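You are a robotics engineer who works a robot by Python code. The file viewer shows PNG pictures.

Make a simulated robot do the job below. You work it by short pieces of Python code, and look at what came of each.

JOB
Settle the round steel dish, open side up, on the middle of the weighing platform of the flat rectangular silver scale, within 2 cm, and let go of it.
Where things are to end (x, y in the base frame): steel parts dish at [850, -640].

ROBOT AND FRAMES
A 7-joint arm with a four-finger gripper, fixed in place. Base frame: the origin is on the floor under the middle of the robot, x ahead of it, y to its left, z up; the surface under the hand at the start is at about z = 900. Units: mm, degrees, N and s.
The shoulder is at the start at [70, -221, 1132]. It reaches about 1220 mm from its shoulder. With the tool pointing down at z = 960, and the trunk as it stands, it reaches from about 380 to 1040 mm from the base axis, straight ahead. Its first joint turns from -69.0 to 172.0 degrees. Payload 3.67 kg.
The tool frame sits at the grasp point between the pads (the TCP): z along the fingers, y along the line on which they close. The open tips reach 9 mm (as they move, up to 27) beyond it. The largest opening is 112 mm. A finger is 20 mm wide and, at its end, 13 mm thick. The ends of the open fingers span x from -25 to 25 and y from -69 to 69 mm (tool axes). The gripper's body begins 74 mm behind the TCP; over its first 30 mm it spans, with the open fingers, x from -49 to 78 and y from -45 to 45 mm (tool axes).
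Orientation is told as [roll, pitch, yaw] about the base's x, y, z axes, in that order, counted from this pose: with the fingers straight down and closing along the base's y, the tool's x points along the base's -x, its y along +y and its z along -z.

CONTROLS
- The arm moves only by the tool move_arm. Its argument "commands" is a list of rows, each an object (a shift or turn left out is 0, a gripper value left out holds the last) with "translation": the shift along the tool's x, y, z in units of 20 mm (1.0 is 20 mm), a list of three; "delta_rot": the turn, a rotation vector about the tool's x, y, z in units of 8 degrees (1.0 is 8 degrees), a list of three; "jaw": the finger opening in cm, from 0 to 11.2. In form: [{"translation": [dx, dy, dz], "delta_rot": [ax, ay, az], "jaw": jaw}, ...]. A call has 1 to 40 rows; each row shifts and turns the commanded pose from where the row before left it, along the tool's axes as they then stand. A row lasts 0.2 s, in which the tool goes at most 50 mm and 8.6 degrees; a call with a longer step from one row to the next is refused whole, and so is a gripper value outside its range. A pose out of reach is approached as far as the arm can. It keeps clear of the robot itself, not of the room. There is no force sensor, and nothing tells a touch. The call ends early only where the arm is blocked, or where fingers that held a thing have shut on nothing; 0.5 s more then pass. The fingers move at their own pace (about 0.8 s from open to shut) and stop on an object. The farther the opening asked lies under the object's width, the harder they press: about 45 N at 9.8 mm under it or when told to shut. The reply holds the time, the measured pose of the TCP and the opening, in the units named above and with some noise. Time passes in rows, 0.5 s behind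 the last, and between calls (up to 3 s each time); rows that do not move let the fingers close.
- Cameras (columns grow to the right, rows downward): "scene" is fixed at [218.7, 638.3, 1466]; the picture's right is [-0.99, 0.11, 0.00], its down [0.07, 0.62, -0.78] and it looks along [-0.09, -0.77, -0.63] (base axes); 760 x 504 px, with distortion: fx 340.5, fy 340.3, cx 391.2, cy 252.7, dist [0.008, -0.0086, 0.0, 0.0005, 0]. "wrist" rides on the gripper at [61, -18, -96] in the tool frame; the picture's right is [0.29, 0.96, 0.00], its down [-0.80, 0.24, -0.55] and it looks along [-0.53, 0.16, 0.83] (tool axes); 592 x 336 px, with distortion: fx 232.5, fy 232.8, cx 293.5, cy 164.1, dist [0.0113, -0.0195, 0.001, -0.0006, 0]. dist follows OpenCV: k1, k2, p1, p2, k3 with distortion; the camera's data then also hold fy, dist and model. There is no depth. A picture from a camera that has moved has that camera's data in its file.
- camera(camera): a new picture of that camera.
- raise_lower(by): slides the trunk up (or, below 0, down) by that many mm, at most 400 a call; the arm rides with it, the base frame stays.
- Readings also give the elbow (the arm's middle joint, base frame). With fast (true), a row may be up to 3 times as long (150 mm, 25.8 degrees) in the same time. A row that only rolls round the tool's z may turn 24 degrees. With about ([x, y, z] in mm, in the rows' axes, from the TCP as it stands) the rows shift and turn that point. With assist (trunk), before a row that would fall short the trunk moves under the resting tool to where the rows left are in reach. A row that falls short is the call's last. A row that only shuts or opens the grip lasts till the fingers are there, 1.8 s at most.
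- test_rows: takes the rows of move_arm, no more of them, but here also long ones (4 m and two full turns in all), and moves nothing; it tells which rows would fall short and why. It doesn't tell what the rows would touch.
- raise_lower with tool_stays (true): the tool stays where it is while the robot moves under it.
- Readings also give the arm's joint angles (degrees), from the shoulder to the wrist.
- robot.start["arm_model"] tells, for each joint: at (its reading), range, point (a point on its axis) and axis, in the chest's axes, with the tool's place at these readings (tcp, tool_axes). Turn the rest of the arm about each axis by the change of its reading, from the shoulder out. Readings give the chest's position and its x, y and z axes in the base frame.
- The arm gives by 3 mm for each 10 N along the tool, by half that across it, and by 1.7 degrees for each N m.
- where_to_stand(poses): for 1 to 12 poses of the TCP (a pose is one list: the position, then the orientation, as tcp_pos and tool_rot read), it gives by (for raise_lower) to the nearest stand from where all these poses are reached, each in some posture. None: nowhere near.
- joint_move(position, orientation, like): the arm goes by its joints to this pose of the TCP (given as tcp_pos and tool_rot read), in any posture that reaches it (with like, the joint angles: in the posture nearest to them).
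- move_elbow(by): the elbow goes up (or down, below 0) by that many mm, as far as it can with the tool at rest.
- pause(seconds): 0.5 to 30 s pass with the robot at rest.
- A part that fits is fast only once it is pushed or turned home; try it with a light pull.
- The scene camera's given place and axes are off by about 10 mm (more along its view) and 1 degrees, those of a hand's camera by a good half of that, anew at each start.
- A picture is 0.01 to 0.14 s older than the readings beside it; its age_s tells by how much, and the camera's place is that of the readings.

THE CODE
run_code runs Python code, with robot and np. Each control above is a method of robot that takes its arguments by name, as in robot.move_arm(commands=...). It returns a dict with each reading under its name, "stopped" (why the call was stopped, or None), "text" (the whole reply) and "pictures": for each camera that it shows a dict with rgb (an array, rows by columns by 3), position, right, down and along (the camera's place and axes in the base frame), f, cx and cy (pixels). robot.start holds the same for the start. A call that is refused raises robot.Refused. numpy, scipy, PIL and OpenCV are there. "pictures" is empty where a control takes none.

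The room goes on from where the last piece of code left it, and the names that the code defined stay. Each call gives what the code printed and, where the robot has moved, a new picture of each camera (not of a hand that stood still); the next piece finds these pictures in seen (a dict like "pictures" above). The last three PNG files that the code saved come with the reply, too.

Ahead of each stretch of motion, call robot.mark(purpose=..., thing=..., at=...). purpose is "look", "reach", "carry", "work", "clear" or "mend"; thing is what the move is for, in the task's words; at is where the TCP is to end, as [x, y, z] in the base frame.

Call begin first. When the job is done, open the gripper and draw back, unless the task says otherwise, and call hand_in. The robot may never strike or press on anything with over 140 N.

Request:
begin()

```text
The code runs in /workdir/runs/start0.
time: 0.0
tcp_pos: [767.5, -430.2, 1184.9]
tool_rot: [-0.1, 0.0, -0.1]
gripper_width: 112.0
joint angles: [153.8, 11.3, -10.7, 86.5, -5.7, -65.6, -12.3]
elbow: [327.3, -329.8, 1573.8]
trunk travel left (down, up): [-580.0, 260.0]
chest position: [0.3, -0.4, 1132.5]
chest axes: [[1.0, 0.0002, -0.0002], [-0.0002, 1.0, 0.0004], [0.0002, -0.0004, 1.0]]
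at 0 s; pictures: scene, wrist
```

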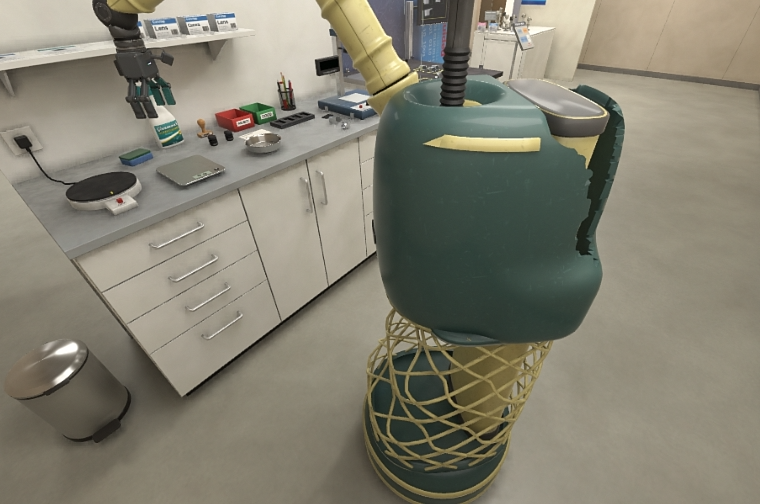

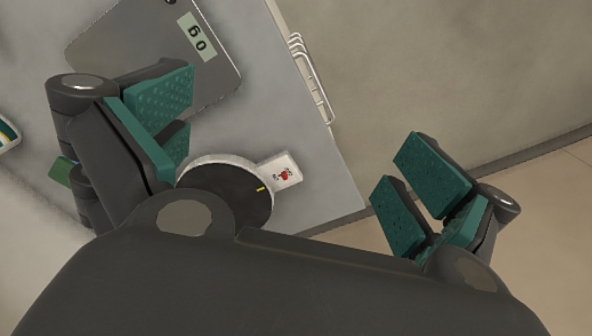

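```python
from PIL import Image
import cv2
s=robot.start
print(s.keys())
for k,p in s['pictures'].items():
    print(k,{a:b for a,b in p.items() if a!='rgb'})
print(s['arm_model'])
sc=s['pictures']['scene']; wr=s['pictures']['wrist']
Image.fromarray(sc['rgb']).crop((100,70,340,230)).resize((1440,960),Image.BICUBIC).save('a.png')
Image.fromarray(wr['rgb']).resize((1480,840),Image.BICUBIC).save('b.png')
```

```text
dict_keys(['stopped', 'text', 'time', 'tcp_pos', 'tool_rot', 'gripper_width', 'joint angles', 'elbow', 'trunk travel left (down, up)', 'chest position', 'chest axes', 'pictures', 'arm_model'])
scene {'position': array([ 218.7,  638.3, 1466. ]), 'right': array([-0.9935,  0.1137,  0.    ]), 'down': array([ 0.0714,  0.624 , -0.7781]), 'along': array([-0.0885, -0.7731, -0.6281]), 'f': 340.5, 'cx': 391.2, 'cy': 252.7, 'fy': 340.3, 'dist': array([ 0.008 , -0.0086,  0.    ,  0.0005,  0.    ]), 'model': 'radial', 'age_s': 0.038}
wrist {'position': array([ 707.7, -449. , 1283.5]), 'right': array([-0.2885,  0.9575,  0.0013]), 'down': array([0.7975, 0.2395, 0.5538]), 'along': array([ 0.5299,  0.1609, -0.8327]), 'f': 232.5, 'cx': 293.5, 'cy': 164.1, 'fy': 232.8, 'dist': array([ 0.0113, -0.0195,  0.001 , -0.0006,  0.    ]), 'model': 'radial', 'age_s': 0.03}
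{'at': [153.76, 11.29, -10.74, 86.54, -5.67, -65.59, -12.33], 'range': [[-66.0, 170.0], [-23.0, 147.0], [-147.0, 147.0], [2.0, 144.0], [-164.0, 164.0], [-115.0, 115.0], [-172.0, 172.0]], 'point': [[69.8, -135.7, 0.2], [69.8, -221.0, 0.2], [137.4, -251.5, 137.4], [326.8, -329.3, 440.6], [477.4, -365.9, 410.3], [767.8, -429.3, 275.5], [767.8, -429.4, 220.5]], 'axis': [[0.0, -1.0, 0.0004], [0.897, -0.0002, -0.442], [0.4334, -0.1954, 0.8798], [0.2522, 0.9635, 0.0897], [0.8898, -0.1944, -0.4129], [-0.2134, -0.977, 0.0002], [0.0003, -0.0003, -1.0]], 'slides': [False, False, False, False, False, False, False], 'tcp': [767.9, -429.4, 54.0], 'tool_axes': [[-1.0, -0.0001, -0.0003], [-0.0001, 1.0, -0.0003], [0.0003, -0.0003, -1.0]]}
at 0 s; pictures: a.png, b.png
```

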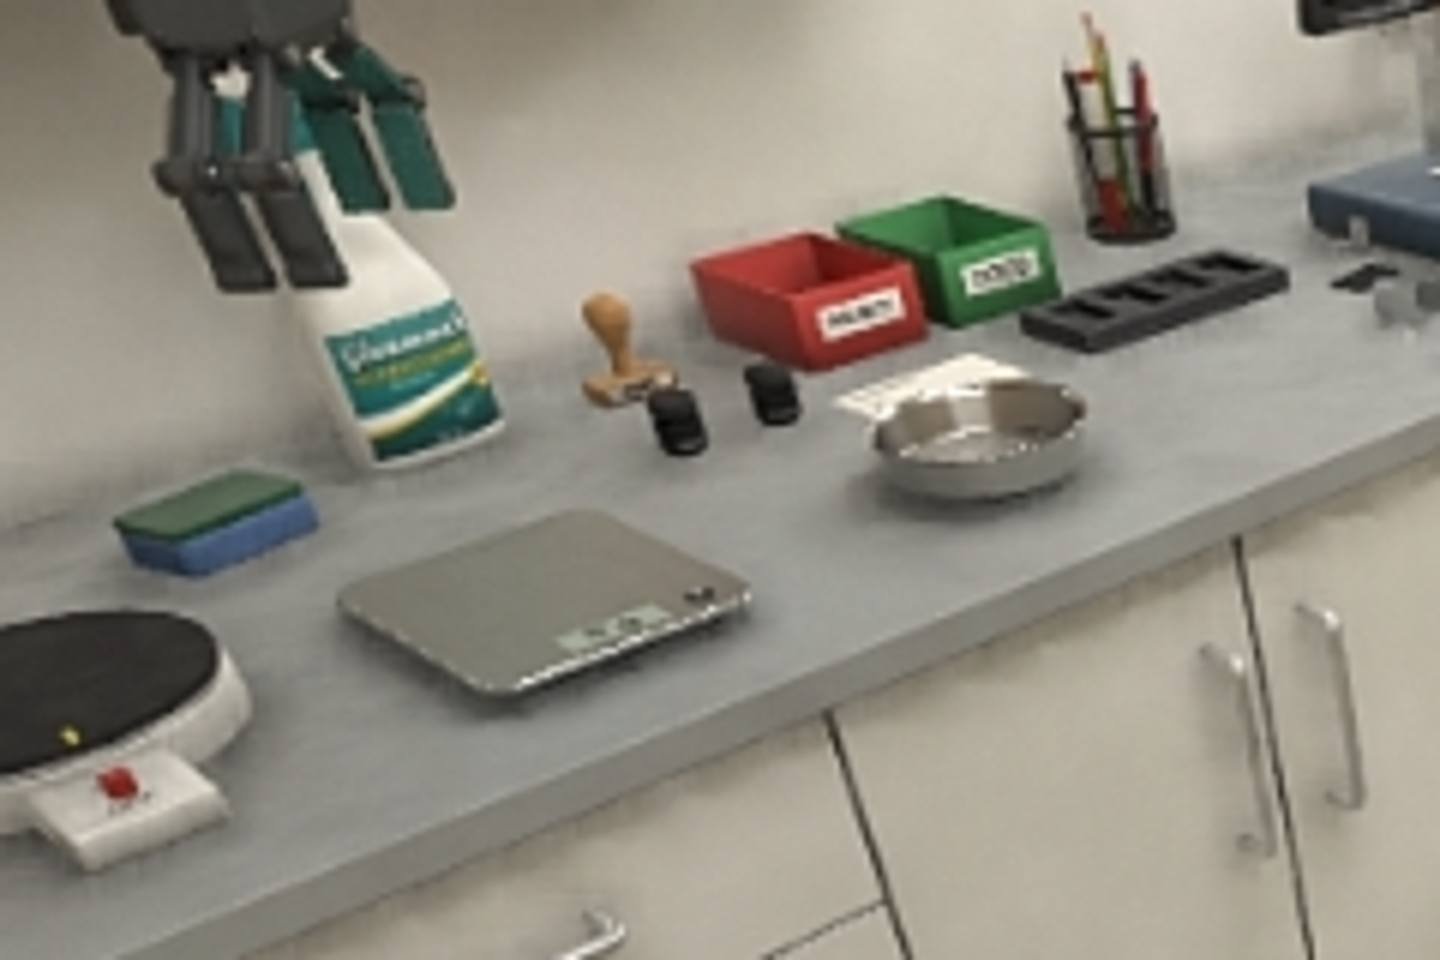

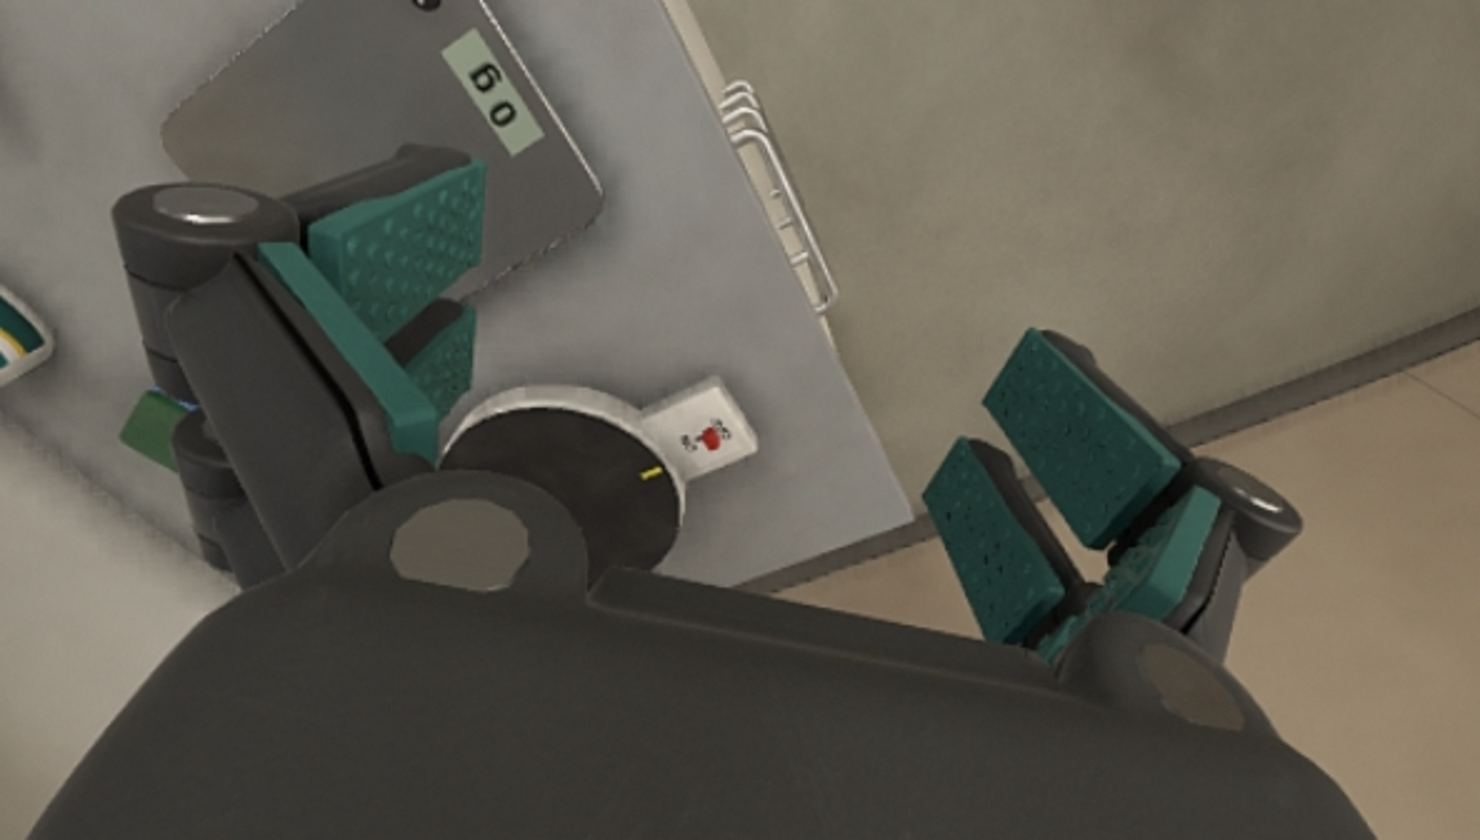

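```python
def K(p): return np.array([[p['f'],0,p['cx']],[0,p['fy'],p['cy']],[0,0,1.]])
def ray(p,u,v):
    xy=cv2.undistortPoints(np.array([[[u,v]]],float),K(p),np.array(p['dist'],float))[0,0]
    d=xy[0]*p['right']+xy[1]*p['down']+p['along']; return d/np.linalg.norm(d)
def onz(p,u,v,z):
    d=ray(p,u,v); return p['position']+d*(z-p['position'][2])/d[2]
def proj(p,P):
    P=np.atleast_2d(np.array(P,float))-p['position']
    c=np.stack([P@p['right'],P@p['down'],P@p['along']],1)
    return cv2.projectPoints(c,np.zeros(3),np.zeros(3),K(p),np.array(p['dist'],float))[0][:,0]
def tri(obs):
    A=np.zeros((3,3));b=np.zeros(3)
    for p,u,v in obs:
        d=ray(p,u,v);M=np.eye(3)-np.outer(d,d);A+=M;b+=M@p['position']
    X=np.linalg.solve(A,b)
    return X,[np.linalg.norm(np.cross(X-p['position'],ray(p,u,v))) for p,u,v in obs]
np.set_printoptions(precision=1,suppress=True)
S=lambda x,y:(100+(x+.5)/6-.5,70+(y+.5)/6-.5)
W=lambda x,y:((x+.5)/2.5-.5,(y+.5)/2.5-.5)
for n,a,b in [('button',(700,596),(425,0)),('switch',(117,783),(711,439)),('yellow',(70,736),(651,473)),('disp',(613,628),(493,92))]:
    print(n,tri([(sc,*S(*a)),(wr,*W(*b))]))
print('corner',tri([(sc,66.5,254),(wr,*W(912,519))]))
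for n,a in [('sl',(335,600)),('sn',(495,697)),('sr',(755,588)),('sf',(585,505))]:
    print(n,onz(sc,*S(*a),920))
for z in (925,935,945):
  for n,a in [('l',(872,440)),('r',(1087,405)),('n',(985,463)),('f',(975,382))]:
    print(z,n,onz(sc,*S(*a),z))
print(proj(sc,[[850,-640,920],[767.5,-430.2,1185]]))
# average several pictures
ims=[robot.camera(camera='scene')['pictures']['scene']['rgb'].astype(float) for i in range(6)]
av=np.mean(ims,0).astype(np.uint8)
Image.fromarray(av).crop((235,122,295,162)).resize((1440,960),Image.BICUBIC).save('a.png')
Image.fromarray(av).crop((105,40,195,130)).resize((1080,1080),Image.BICUBIC).save('b.png')
```

```text
button (array([ 737.7, -610.1,  910.6]), [np.float64(6.4782910868803185), np.float64(6.4782910868803425)])
switch (array([ 964.2, -390. ,  923.2]), [np.float64(2.270582969205003), np.float64(2.270582969205275)])
yellow (array([1001.4, -427.5,  933.1]), [np.float64(2.6401468571678297), np.float64(2.6401468571678826)])
disp (array([ 774.1, -570.5,  911.8]), [np.float64(3.2710087370598764), np.float64(3.2710087370601113)])
corner (array([1024.3, -179.5,  882.4]), [np.float64(6.005168326161745), np.float64(6.005168326161551)])
sl [ 943.2 -612.5  920. ]
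sn [ 801.3 -471.   920. ]
sr [ 693.3 -600.9  920. ]
sf [ 838.7 -745.4  920. ]
925 l [ 670.2 -828.2  925. ]
925 r [ 529.8 -880.2  925. ]
925 n [ 584.3 -776.5  925. ]
925 f [ 619.  -937.6  925. ]
935 l [ 661.9 -801.1  935. ]
935 r [ 524.  -852.2  935. ]
935 n [ 577.5 -750.4  935. ]
935 f [ 611.6 -908.5  935. ]
945 l [ 653.5 -774.   945. ]
945 r [ 518.3 -824.1  945. ]
945 n [ 570.8 -724.2  945. ]
945 f [ 604.2 -879.4  945. ]
[[184.8 165.1]
 [153.2 106.7]]
at 0 s; pictures: a.png, b.png
```

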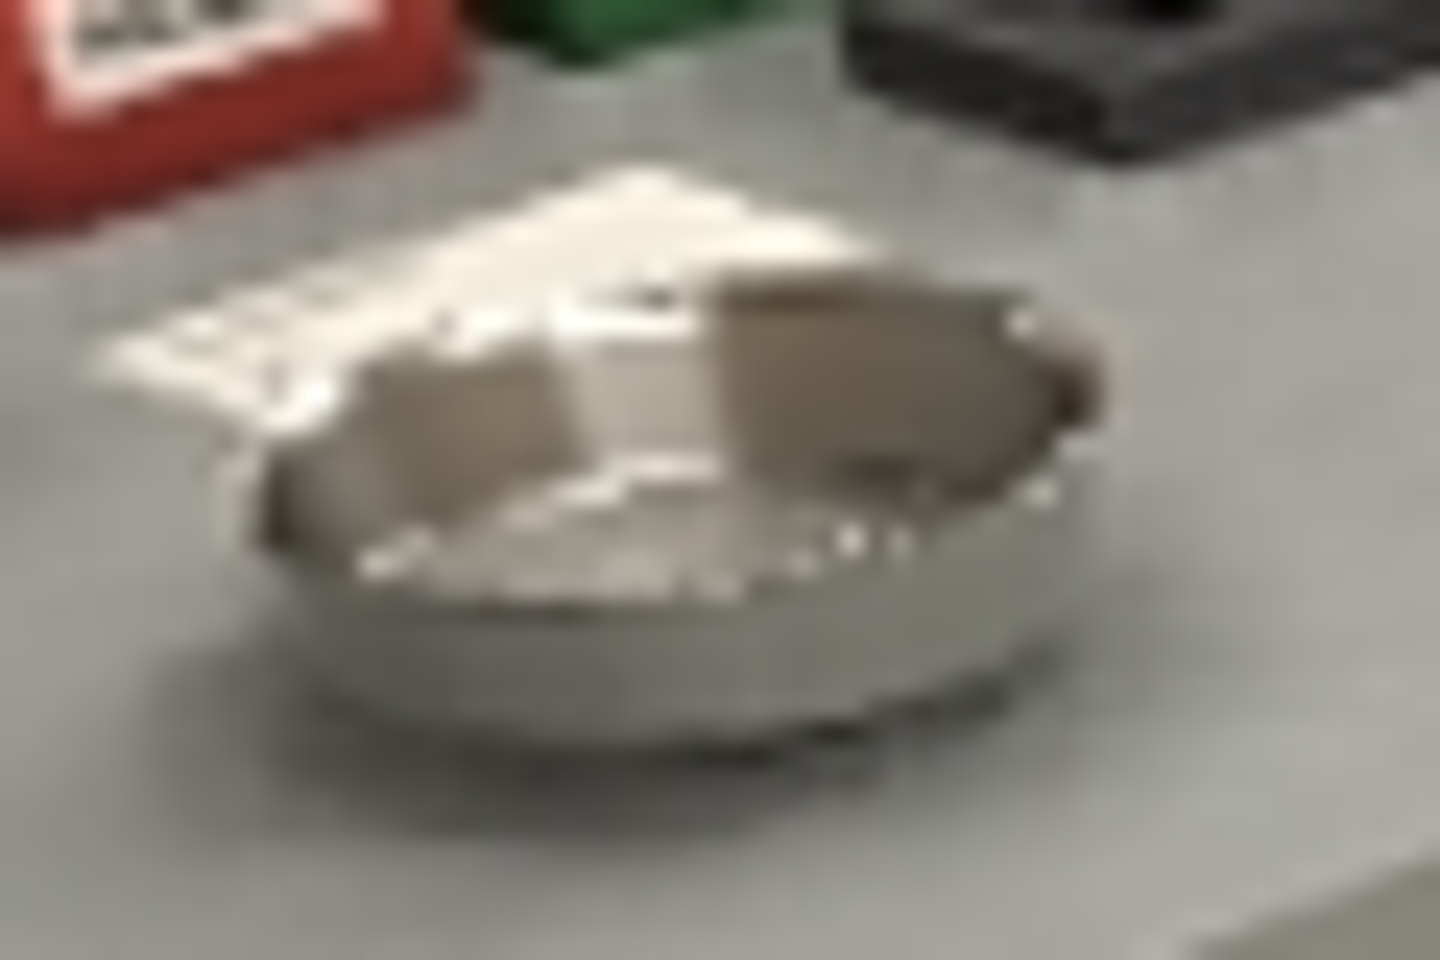

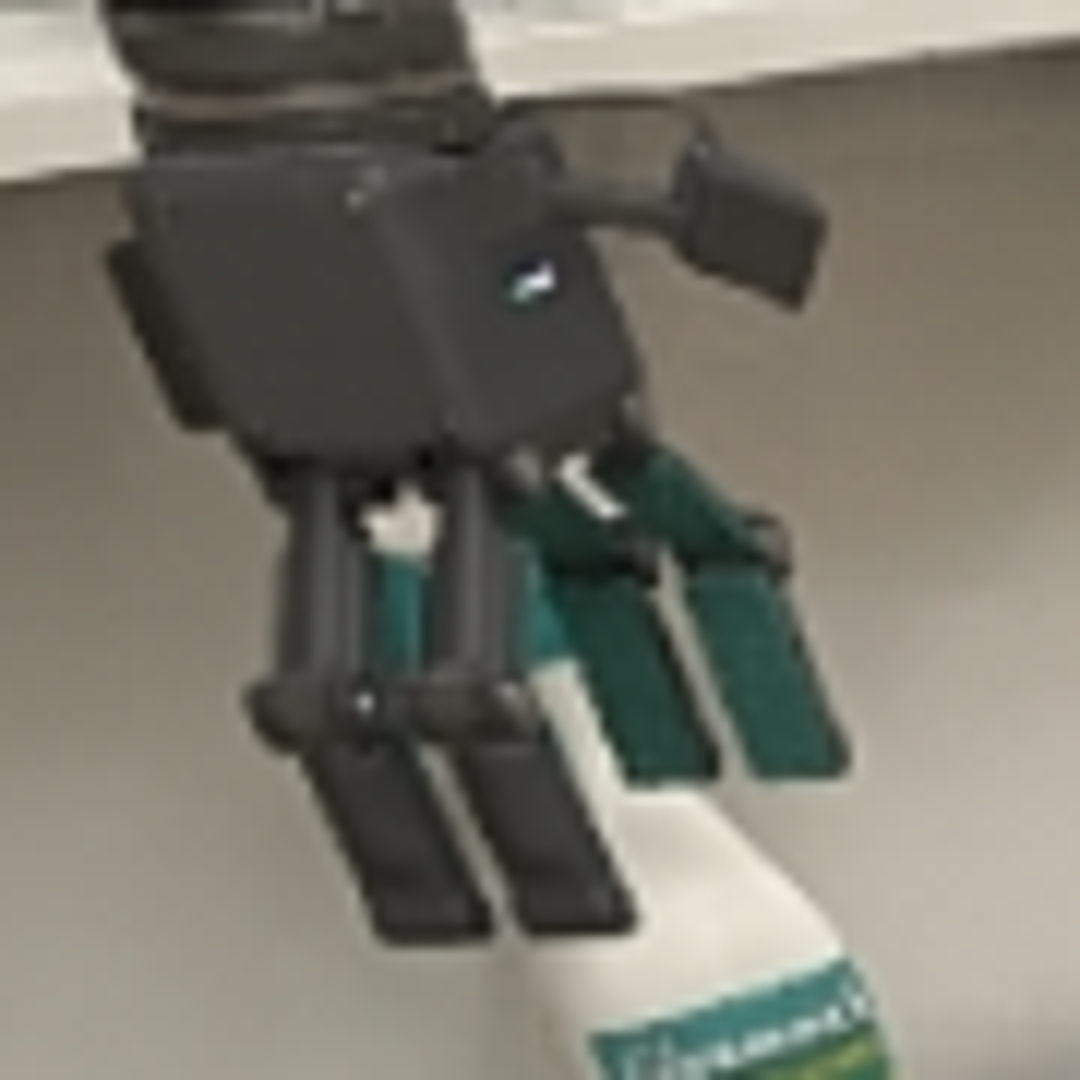

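```python
from scipy.spatial.transform import Rotation as R
from scipy.optimize import least_squares
B=lambda x,y:(105+(x+.5)/12-.5,40+(y+.5)/12-.5)
tips=[([792.5,-362,1176],B(378,942)),([742.5,-368,1176],B(635,928)),([792.5,-486,1176],B(632,785)),([742.5,-488,1176],B(848,772))]
for P,uv in tips: print(proj(sc,P),np.array(uv))
def adj(p,x):
    q=dict(p);r=R.from_rotvec(np.radians(x[:3]))
    for k in('right','down','along'):q[k]=r.apply(p[k])
    q['position']=p['position']+x[3:6];return q
pairs=[(S(700,596),W(425,-2)),(S(117,783),W(711,439)),(S(70,736),W(651,473)),(S(613,628),W(493,92)),((66.5,254),W(912,519))]
def res(x):
    a=adj(sc,x[:6]);b=adj(wr,x[6:12]);r=list(x[:3]/.7)+list(x[3:6]/8)+list(x[6:9]/.4)+list(x[9:12]/4)
    for P,uv in tips:r+=list((proj(a,P)[0]-uv)/.8)
    for u,w in pairs:
        X,_=tri([(a,*u),(b,*w)]);r+=list((proj(a,X)[0]-u)/.7)+list((proj(b,X)[0]-w)/1.5)
    return r
o=least_squares(res,np.zeros(12));print(o.x,o.cost)
sc2=adj(sc,o.x[:6]);wr2=adj(wr,o.x[6:])
for u,w in pairs:print(tri([(sc2,*u),(wr2,*w)])[0])
for z in(905,915):
    c=np.array([onz(sc2,*S(*a),z) for a in[(335,600),(495,697),(755,588),(585,505)]]);print(z,c,c.mean(0))
for z in(915,925,935):
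    c=np.array([onz(sc2,*S(*a),z) for a in[(872,440),(1087,405),(985,463),(975,382)]]);print(z,c,c.mean(0))
print('edge',onz(sc2,66.5,254,895),onz(sc2,*S(1440,415),895))
print('wall',onz(sc2,*S(0,530),895),onz(sc2,*S(1300,145),895))
Image.fromarray(av).crop((0,0,420,260)).resize((1470,910),Image.BICUBIC).save('a.png')
```

```text
[[133.8 118.1]] [136. 118.]
[[154.5 116.7]] [157.5 116.9]
[[153.6 104.7]] [157.2 105. ]
[[171.7 103.9]] [175.2 103.9]
[ 0.1 -0.3  0.2  1.8 -2.3  0.9 -0.3  0.   0.2  0.4 -0.   1.2] 4.768511275138725
[ 742.1 -609.9  911.5]
[ 970.  -389.3  922.3]
[1008.1 -427.1  931.9]
[ 779.1 -570.8  912. ]
[1028.9 -177.6  882.1]
905 [[ 974.  -646.9  905. ]
 [ 827.  -501.3  905. ]
 [ 715.7 -633.4  905. ]
 [ 866.  -781.9  905. ]] [ 845.7 -640.9  905. ]
915 [[ 960.5 -624.   915. ]
 [ 816.3 -481.   915. ]
 [ 706.9 -610.8  915. ]
 [ 854.5 -756.7  915. ]] [ 834.6 -618.1  915. ]
915 [[ 688.2 -852.   915. ]
 [ 545.2 -903.3  915. ]
 [ 600.4 -799.1  915. ]
 [ 636.2 -962.   915. ]] [ 617.5 -879.1  915. ]
925 [[ 679.8 -825.1  925. ]
 [ 539.3 -875.4  925. ]
 [ 593.5 -773.1  925. ]
 [ 628.7 -933.   925. ]] [ 610.3 -851.7  925. ]
935 [[ 671.3 -798.1  935. ]
 [ 533.4 -847.5  935. ]
 [ 586.7 -747.1  935. ]
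 [ 621.2 -904.1  935. ]] [ 603.1 -824.2  935. ]
edge [1008.1 -158.2  895. ] [ 288.3 -906.   895. ]
wall [1263.5 -812.5  895. ] [  439.4 -1690.4   895. ]
at 0 s; pictures: a.png
```

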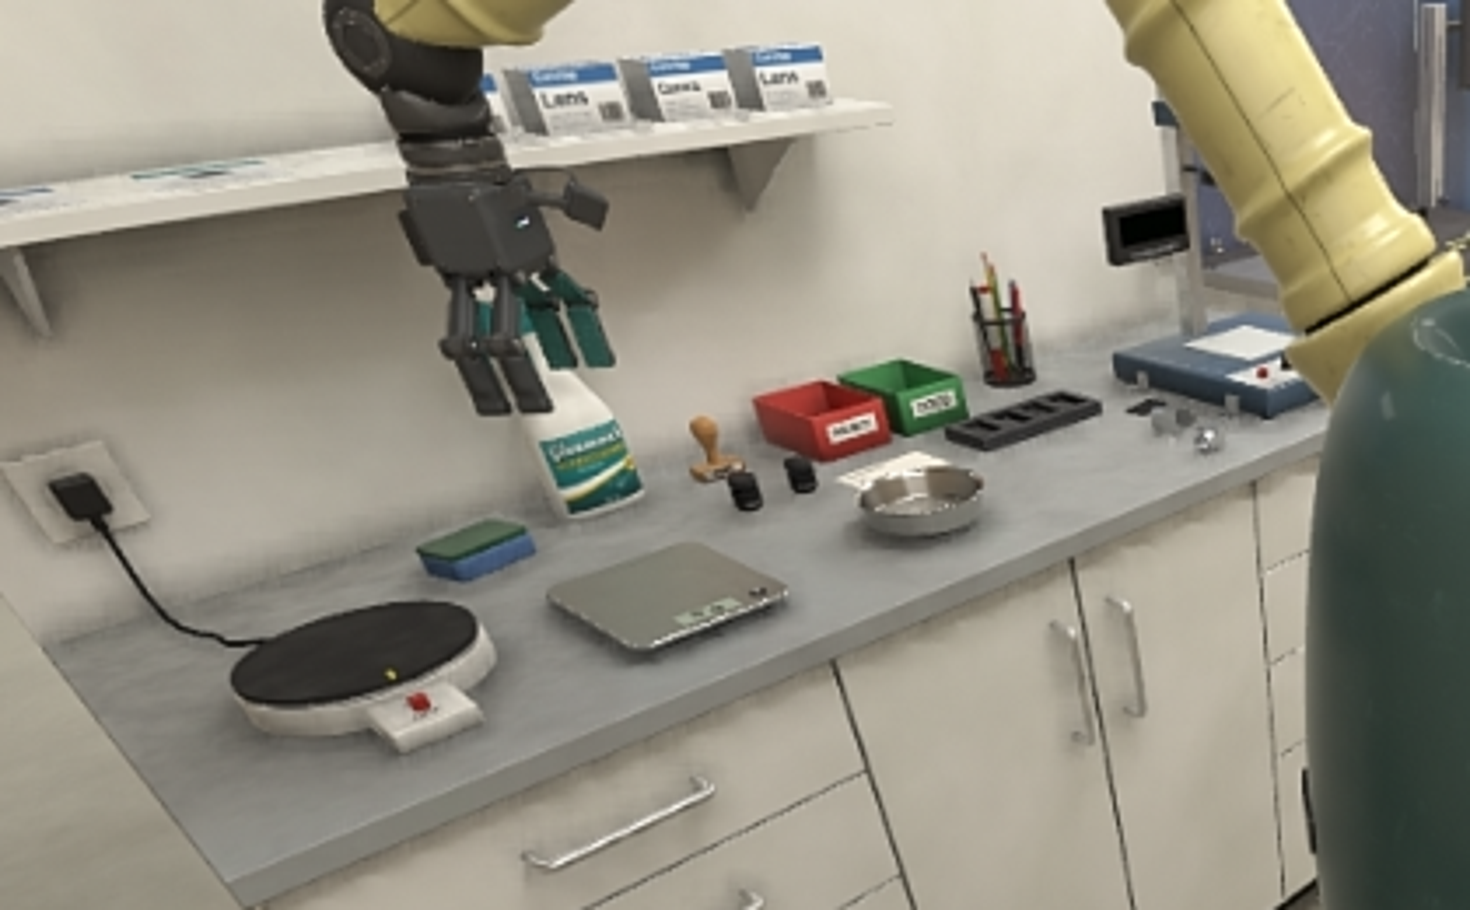

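```python
R0=np.diag([-1.,1,-1])
def Rm(rpy): return R.from_euler('xyz',rpy,degrees=True).as_matrix()@R0
def rpy(M): return R.from_matrix(M@R0).as_euler('xyz',degrees=True)
M0=Rm(s['tool_rot']);P0=np.array(s['tcp_pos'])
camt={k:M0.T@wr[k] for k in('right','down','along')};camp=M0.T@(wr['position']-P0);print(camp)
def wcam(P,M):
    q=dict(wr);q['position']=P+M@camp
    for k in camt:q[k]=M@camt[k]
    return q
def circ(c,r,z,n=90):
    t=np.linspace(0,2*np.pi,n);return np.stack([c[0]+r*np.cos(t),c[1]+r*np.sin(t),z+0*t],1)
def rows_from(Pc,Mc,poses,jaws=None):
    rows=[]
    for i,(P,M) in enumerate(poses):
        r={'translation':list(map(float,Mc.T@(P-Pc)/20)),'delta_rot':list(map(float,R.from_matrix(Mc.T@M).as_rotvec(degrees=True)/8))}
        if jaws is not None and jaws[i] is not None:r['jaw']=float(jaws[i])
        rows.append(r);Pc,Mc=P,M
    return rows
def path(ctrl,Ma,Mb,n):
    from math import comb
    ctrl=np.array(ctrl,float);m=len(ctrl)-1;rv=R.from_matrix(Ma.T@Mb).as_rotvec();out=[]
    for i in range(1,n+1):
        t=i/n;t=t*t*(3-2*t)
        out.append((sum(comb(m,k)*t**k*(1-t)**(m-k)*ctrl[k] for k in range(m+1)),Ma@R.from_rotvec(rv*t).as_matrix()))
    return out
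C=np.array([610,-850.])
outs=[]
for yaw,side,back in[(-30,1,0),(-30,1,35),(-45,-1,0),(-45,-1,25)]:
    M=Rm([-14*side,0,yaw]);u=Rm([0,0,yaw])[:,1]*side
    G=np.r_[C,935]+u*76;H=G-M[:,2]*110+M[:,0]*back
    print(G,H,M[:,2])
    im=wr['rgb'].copy();cv2.polylines(im,[proj(wcam(H,M),circ(C,77,928)).astype(np.int32)],True,(255,0,0),1);outs.append(im)
    print(robot.test_rows(commands=rows_from(P0,M0,[(H,M),(G,M),(G+[0,0,70],M),(G+[240,210,70],M),(G+[240,210,15],M)]))['text'])
Image.fromarray(np.vstack([np.hstack(outs[:2]),np.hstack(outs[2:])])).save('a.png')
```

```text
[ 59.8 -19.1 -98.6]
[ 648.  -784.2  935. ] [ 661.3 -761.1 1041.7] [-0.1 -0.2 -1. ]
every row is in reach
[ 648.  -784.2  935. ] [ 631.  -743.6 1041.7] [-0.1 -0.2 -1. ]
every row is in reach
[ 556.3 -903.7  935. ] [ 537.4 -922.6 1041.7] [ 0.2  0.2 -1. ]
every row is in reach
[ 556.3 -903.7  935. ] [ 519.8 -904.9 1041.7] [ 0.2  0.2 -1. ]
every row is in reach
at 0 s; pictures: scene, wrist, a.png
```

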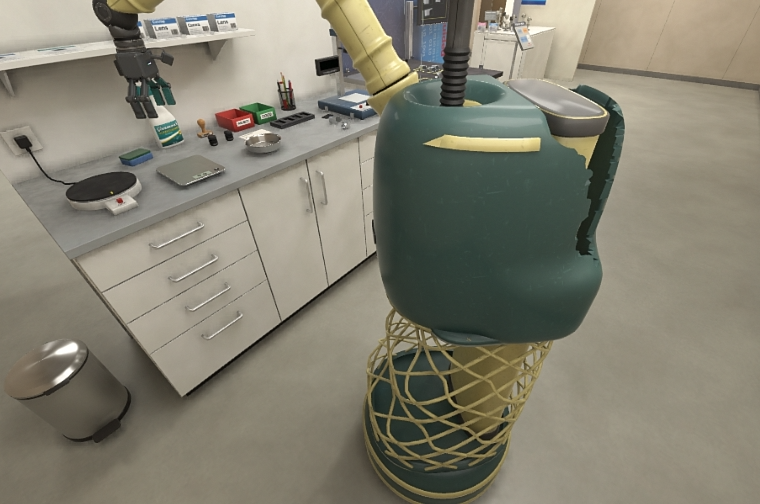

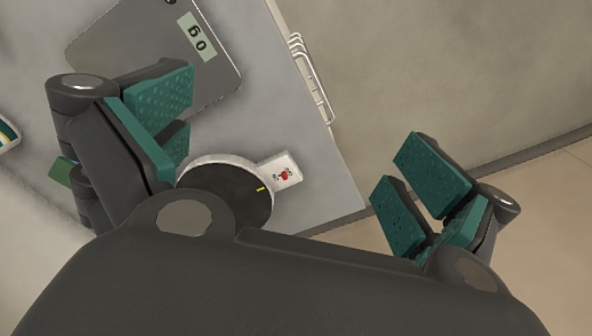

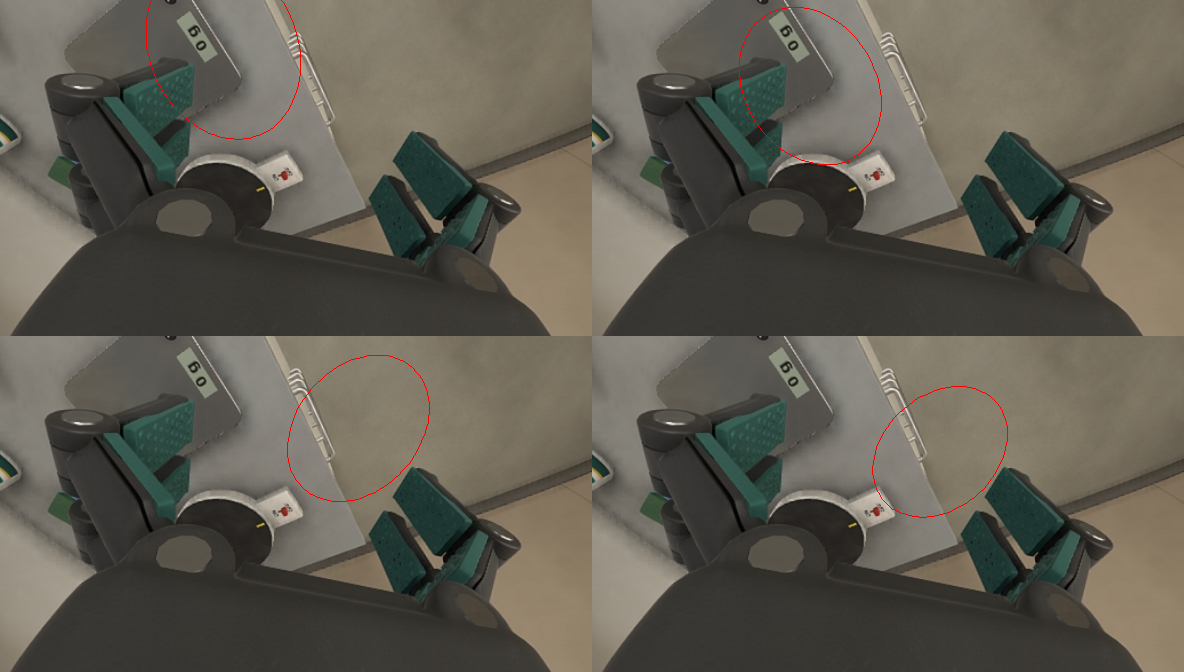

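```python
def meas(n=8):
    rs=[robot.camera(camera='wrist') for i in range(n)]
    ps=[r['pictures']['wrist'] for r in rs];q=dict(ps[-1])
    for k in('position','right','down','along'):q[k]=np.mean([p[k] for p in ps],0)
    q['rgb']=np.mean([p['rgb'] for p in ps],0).astype(np.uint8)
    if 'tcp_pos' in rs[0]:
        q['tcp']=np.mean([r['tcp_pos'] for r in rs],0);q['rot']=np.mean([r['tool_rot'] for r in rs],0);print(q['tcp'],q['rot'],q['position'])
    return q
def scn(n=6):
    return np.mean([robot.camera(camera='scene')['pictures']['scene']['rgb'] for i in range(n)],0).astype(np.uint8)
w0=meas()
Pc=w0.get('tcp',np.array([768,-430,1186.]));Mc=Rm(w0.get('rot',[0,0,0]))
def go(ctrl,M,n,jaw=None,j0=None):
    global Pc,Mc
    ps=path([Pc]+list(ctrl),Mc,M,n)
    jaws=None if jaw is None else [jaw]*n
    r=robot.move_arm(commands=rows_from(Pc,Mc,ps,jaws));Pc,Mc=ps[-1];print(r['text']);return r
H=np.array([631,-744,1045.]);M=Rm([-14,0,-30])
robot.mark(purpose='reach',thing='round steel dish',at=list(H))
r=go([[660,-670,1140],H],M,14)
w1=meas();s1=scn()
Image.fromarray(w1['rgb']).crop((100,0,380,200)).resize((1400,1000),Image.BICUBIC).save('a.png')
Image.fromarray(s1).crop((200,70,320,170)).resize((1200,1000),Image.BICUBIC).save('b.png')
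```

```text
time: 4.0
tcp_pos: [630.5, -743.5, 1043.5]
tool_rot: [-13.8, 0.0, -30.0]
gripper_width: 112.0
joint angles: [146.7, 20.2, -35.4, 88.8, -11.3, -51.3, -2.7]
elbow: [359.4, -422.4, 1519.3]
joints allow a turn about the tool's z of: [220.0, -200.0]
trunk travel left (down, up): [-580.0, 260.0]
chest position: [0.3, -0.6, 1132.5]
chest axes: [[1.0, 0.0, -0.0002], [0.0, 1.0, 0.0006], [0.0002, -0.0006, 1.0]]
at 4 s; pictures: scene, wrist, a.png, b.png
```

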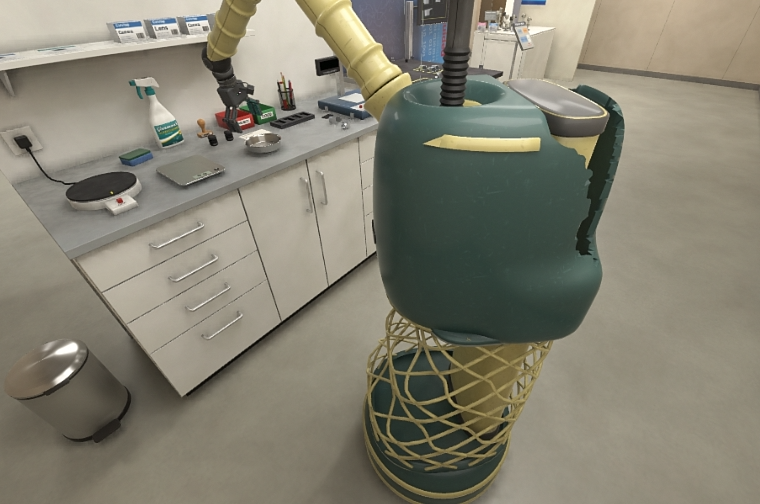

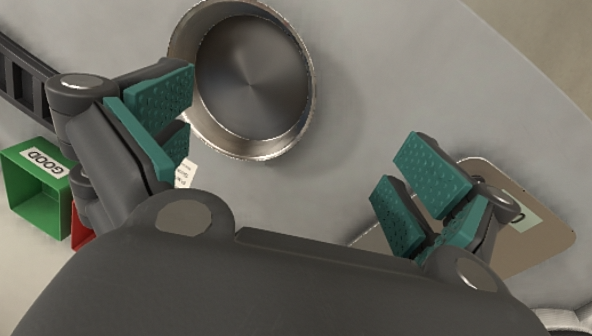

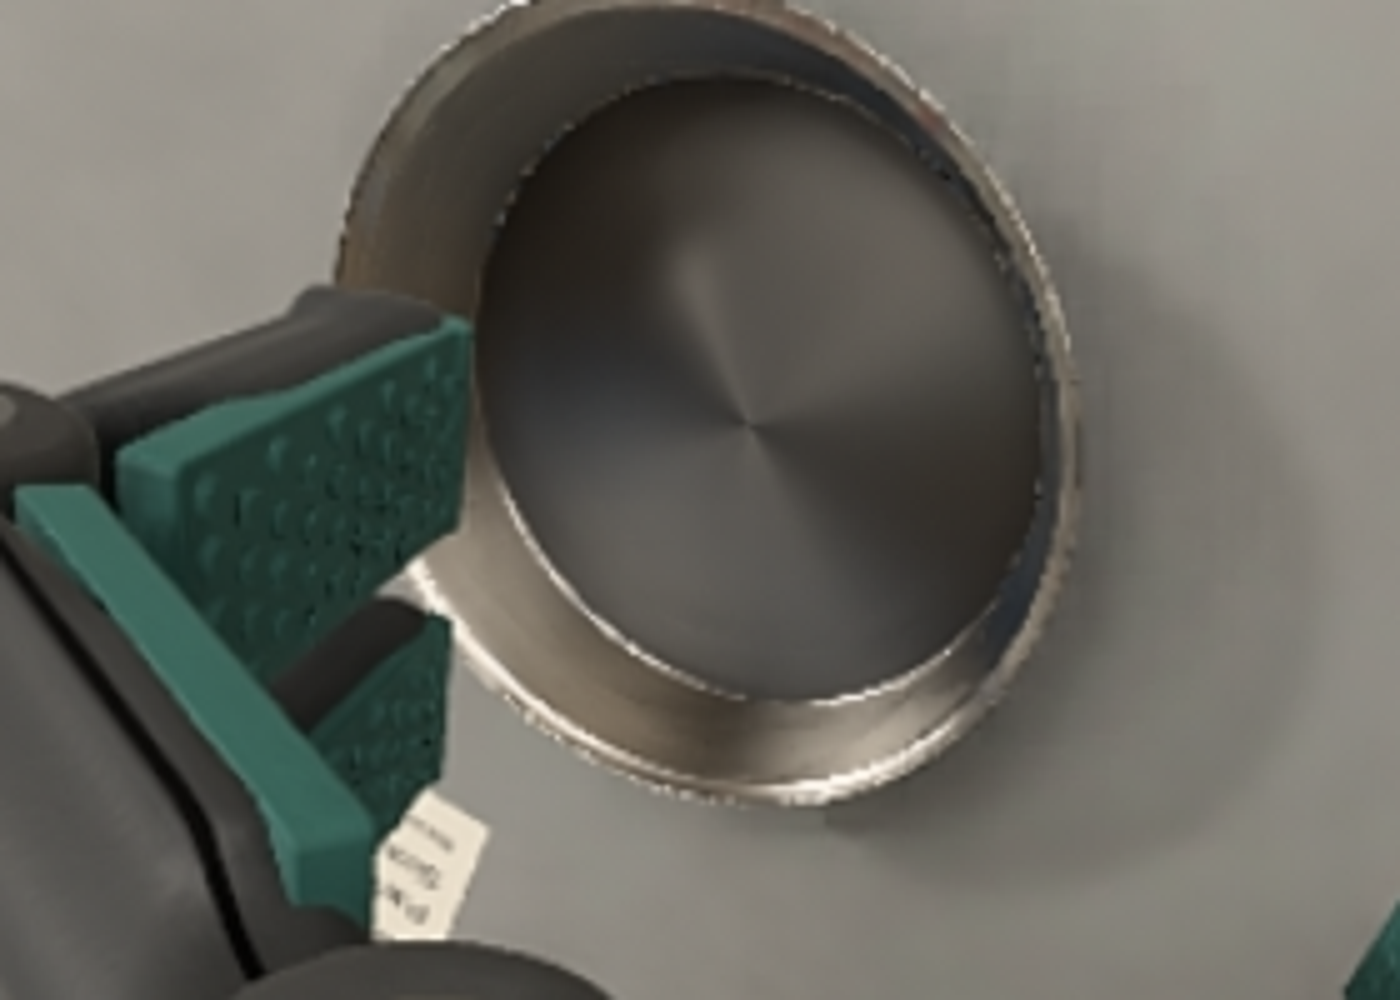

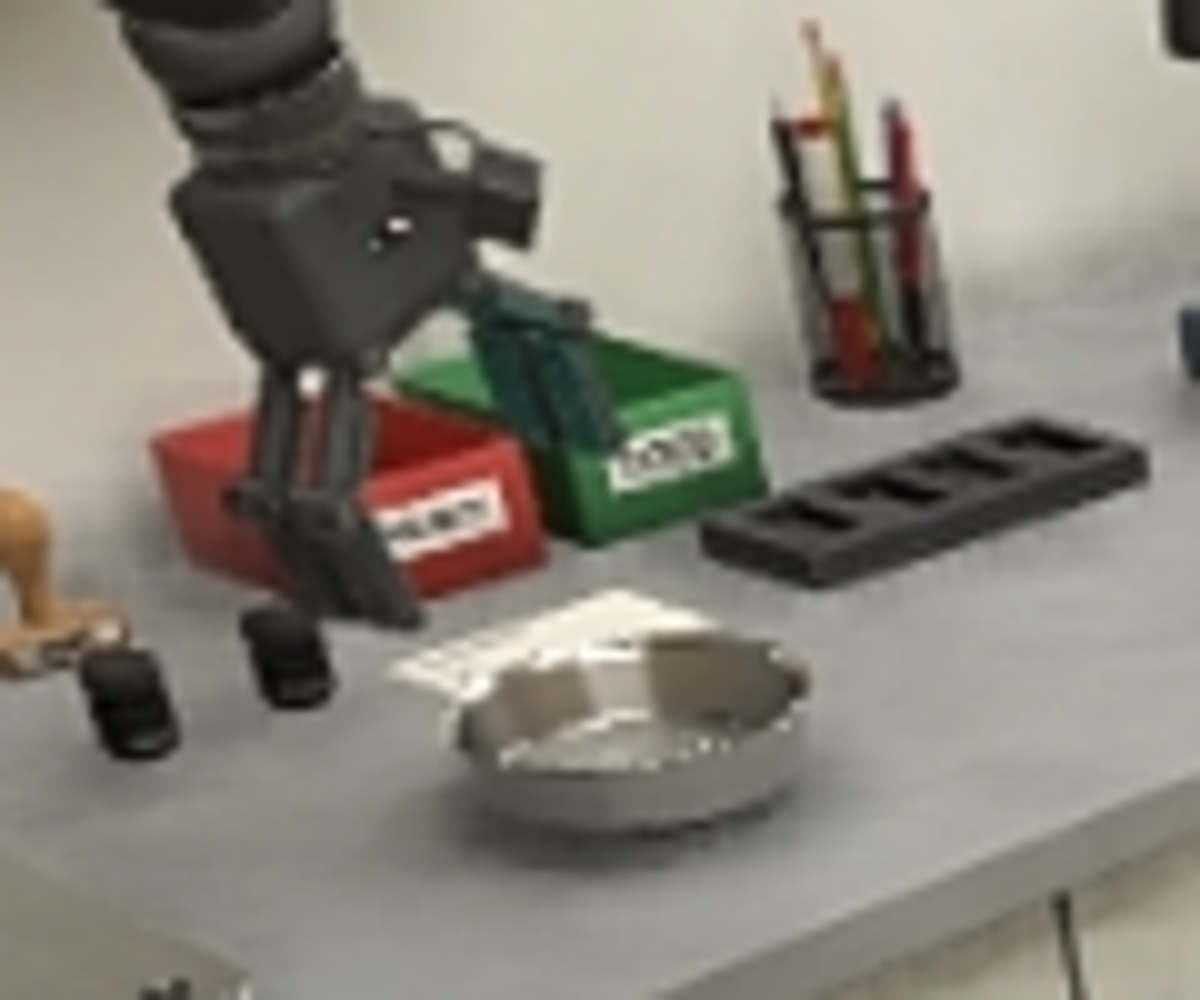

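```python
A=lambda x,y:(100+(x+.5)/5-.5,(y+.5)/5-.5)
rim1=[A(*p) for p in[(340,250),(375,140),(440,55),(510,8),(800,5),(880,55),(960,140),(1030,250),(1072,370),(1080,480),(1062,590),(1010,690),(930,765),(830,802),(720,803),(620,775),(530,725),(460,660)]]
rin1=[A(*p) for p in[(372,240),(410,140),(480,60),(570,18),(680,8),(780,28),(870,85),(950,165),(1020,280),(1055,400),(1055,520),(1015,640),(930,730),(820,778),(700,775),(600,740),(510,680)]]
bot1=[A(*p) for p in[(485,270),(525,175),(600,105),(700,76),(800,85),(900,135),(985,225),(1030,340),(1040,450),(1020,560),(950,650),(850,698),(740,695),(640,655),(560,585),(505,490),(480,380)]]
cen1=A(750,427)
D=lambda x,y:(235+(x+.5)/24-.5,122+(y+.5)/24-.5)
rims=[D(*p) for p in[(228,500),(300,575),(450,608),(600,610),(750,592),(900,555),(1040,495),(1108,400),(1030,305),(880,275),(740,280),(600,295),(450,330),(290,410)]]
bots=[D(*p) for p in[(400,725),(550,748),(700,742),(850,712),(980,668)]]
ftip=[([25,-56,9],W(487,160)),([5,-56,9],W(480,265)),([-5,-56,9],W(476,308)),([-25,-56,9],W(472,388)),([25,56,9],W(1030,327)),([5,56,9],W(982,402)),([-5,56,9],W(962,436)),([-25,56,9],W(922,496))]
tc=dict(wr);tc['position']=np.array([61,-18,-96.])
for k in camt:tc[k]=camt[k]
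for P,uv in ftip:print(proj(tc,P),np.array(uv))
print(w0['position'],w1['position'],Mc.T@(w1['position']-np.array(r['tcp_pos'])),Mc.T@(w1['position']-Pc))
def adjw(p,x):
    F=np.stack([p['right'],p['down'],p['along']],1);return adj(p,np.r_[F@x[:3],F@x[3:6]])
def cres(p,pts,c,rr,z):
    q=proj(p,circ(c,rr,z,721));out=[]
    for uv in pts:
        i=np.argmin(((q[:-1]-uv)**2).sum(1));t=q[i+1]-q[i];t/=np.linalg.norm(t);d=uv-q[i];out.append(t[0]*d[1]-t[1]*d[0])
    return np.array(out)
P1,M1=np.array([630.7,-743.7,1044.3]),Mc.copy()
E=lambda x,y:(200+(x+.5)/10-.5,70+(y+.5)/10-.5)
tips1=[(P1+M1@[25,58,9],E(424,622)),(P1+M1@[25,-62,9],E(625,445))]
for P,uv in tips1:print(proj(sc2,P),np.array(uv))
def res(x):
    a=adj(sc,x[:6]);b=adjw(w0,x[6:12]);c=adjw(w1,x[6:12]);t=adjw(tc,x[6:12])
    r=list(x[:3]/.7)+list(x[3:6]/8)+list(x[6:9]/.4)+list(x[9:12]/4)
    for P,uv in tips+tips1:r+=list((proj(a,P)[0]-uv)/.8)
    for P,uv in ftip:r+=list((proj(t,P)[0]-uv)/3)
    for u,w in pairs:
        X,_=tri([(a,*u),(b,*w)]);r+=list((proj(a,X)[0]-u)/.7)+list((proj(b,X)[0]-w)/1.5)
    cx,cy,rr,zr,rb,zb=x[12:18]
    r+=list(cres(c,rim1,(cx,cy),rr,zr)/.8)+list(cres(c,bot1,(cx,cy),rb,zb)/.8)+list((proj(c,[cx,cy,zb])[0]-cen1)/.5)
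    r+=list(cres(a,rims,(cx,cy),rr,zr)/.6)+list(cres(a,bots,(cx,cy),rb+1.5,zb-1)/.6)
    return r
o=least_squares(res,np.r_[np.zeros(12),610,-850,77,928,65,897],diff_step=None);print(o.x,o.cost)
print(np.sqrt(np.diag(np.linalg.inv(o.jac.T@o.jac))))
x1=o.x;sc2=adj(sc,x1[:6])
for u,w in pairs:print(tri([(sc2,*u),(adjw(w0,x1[6:12]),*w)])[0])
print([round(np.linalg.norm(onz(adjw(w1,x1[6:12]),*p,x1[15]-1)[:2]-x1[12:14]),1) for p in rin1])
for P,uv in ftip:print(proj(adjw(tc,x1[6:12]),P),np.array(uv))
```

```text
[[184.   74.4]] [194.5  63.7]
[[182.3 116.5]] [191.7 105.7]
[[181.5 134.6]] [190.1 122.9]
[[180.2 166.4]] [188.5 154.9]
[[411.3 141.1]] [411.7 130.5]
[[391.2 171.7]] [392.5 160.5]
[[382.4 185.2]] [384.5 174.1]
[[366.6 209.3]] [368.5 198.1]
[ 707.7 -449.  1283.5] [ 580.6 -708.  1142.7] [ 61.  -18.4 -97.7] [ 61.6 -17.8 -96.2]
[[241.5 131.2]] [241.9 131.8]
[[260.7 114.1]] [262.1 114. ]
[   0.    -0.7    0.4   -1.3   -6.2   -6.1    0.3   -0.1   -0.3   -2.3
    6.5   -3.2  608.6 -823.7   76.2  937.6   64.2  908. ] 17.487493583563687
[0.2 0.3 0.2 6.6 4.9 5.5 0.3 0.3 0.3 1.  0.8 1.1 0.9 1.5 0.8 2.  0.6 2.1]
[ 745.6 -612.7  912.4]
[ 972.9 -390.4  925.1]
[1011.  -428.4  934.9]
[ 782.6 -573.1  913.1]
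[1031.1 -178.7  885.2]
[np.float64(70.8), np.float64(71.6), np.float64(72.1), np.float64(71.8), np.float64(71.9), np.float64(72.6), np.float64(71.9), np.float64(71.7), np.float64(71.8), np.float64(72.1), np.float64(72.1), np.float64(72.0), np.float64(70.9), np.float64(70.8), np.float64(70.3), np.float64(70.7), np.float64(71.8)]
[[193.6  63.6]] [194.5  63.7]
[[190.9 105.4]] [191.7 105.7]
[[189.7 123.6]] [190.1 122.9]
[[187.5 155.5]] [188.5 154.9]
[[413. 131.]] [411.7 130.5]
[[393.2 161.8]] [392.5 160.5]
[[384.5 175.4]] [384.5 174.1]
[[368.8 199.7]] [368.5 198.1]
at 4 s; pictures: none, as the robot has not moved
```

```python
Image.fromarray(w1['rgb']).resize((1776,1008),Image.BICUBIC).save('a.png')
Image.fromarray(s1).crop((40,140,240,270)).resize((1600,1040),Image.BICUBIC).save('b.png')
Image.fromarray(w0['rgb']).crop((40,0,400,250)).resize((1440,1000),Image.BICUBIC).save('c.png')
```

```text
at 4 s; pictures: a.png, b.png, c.png
```

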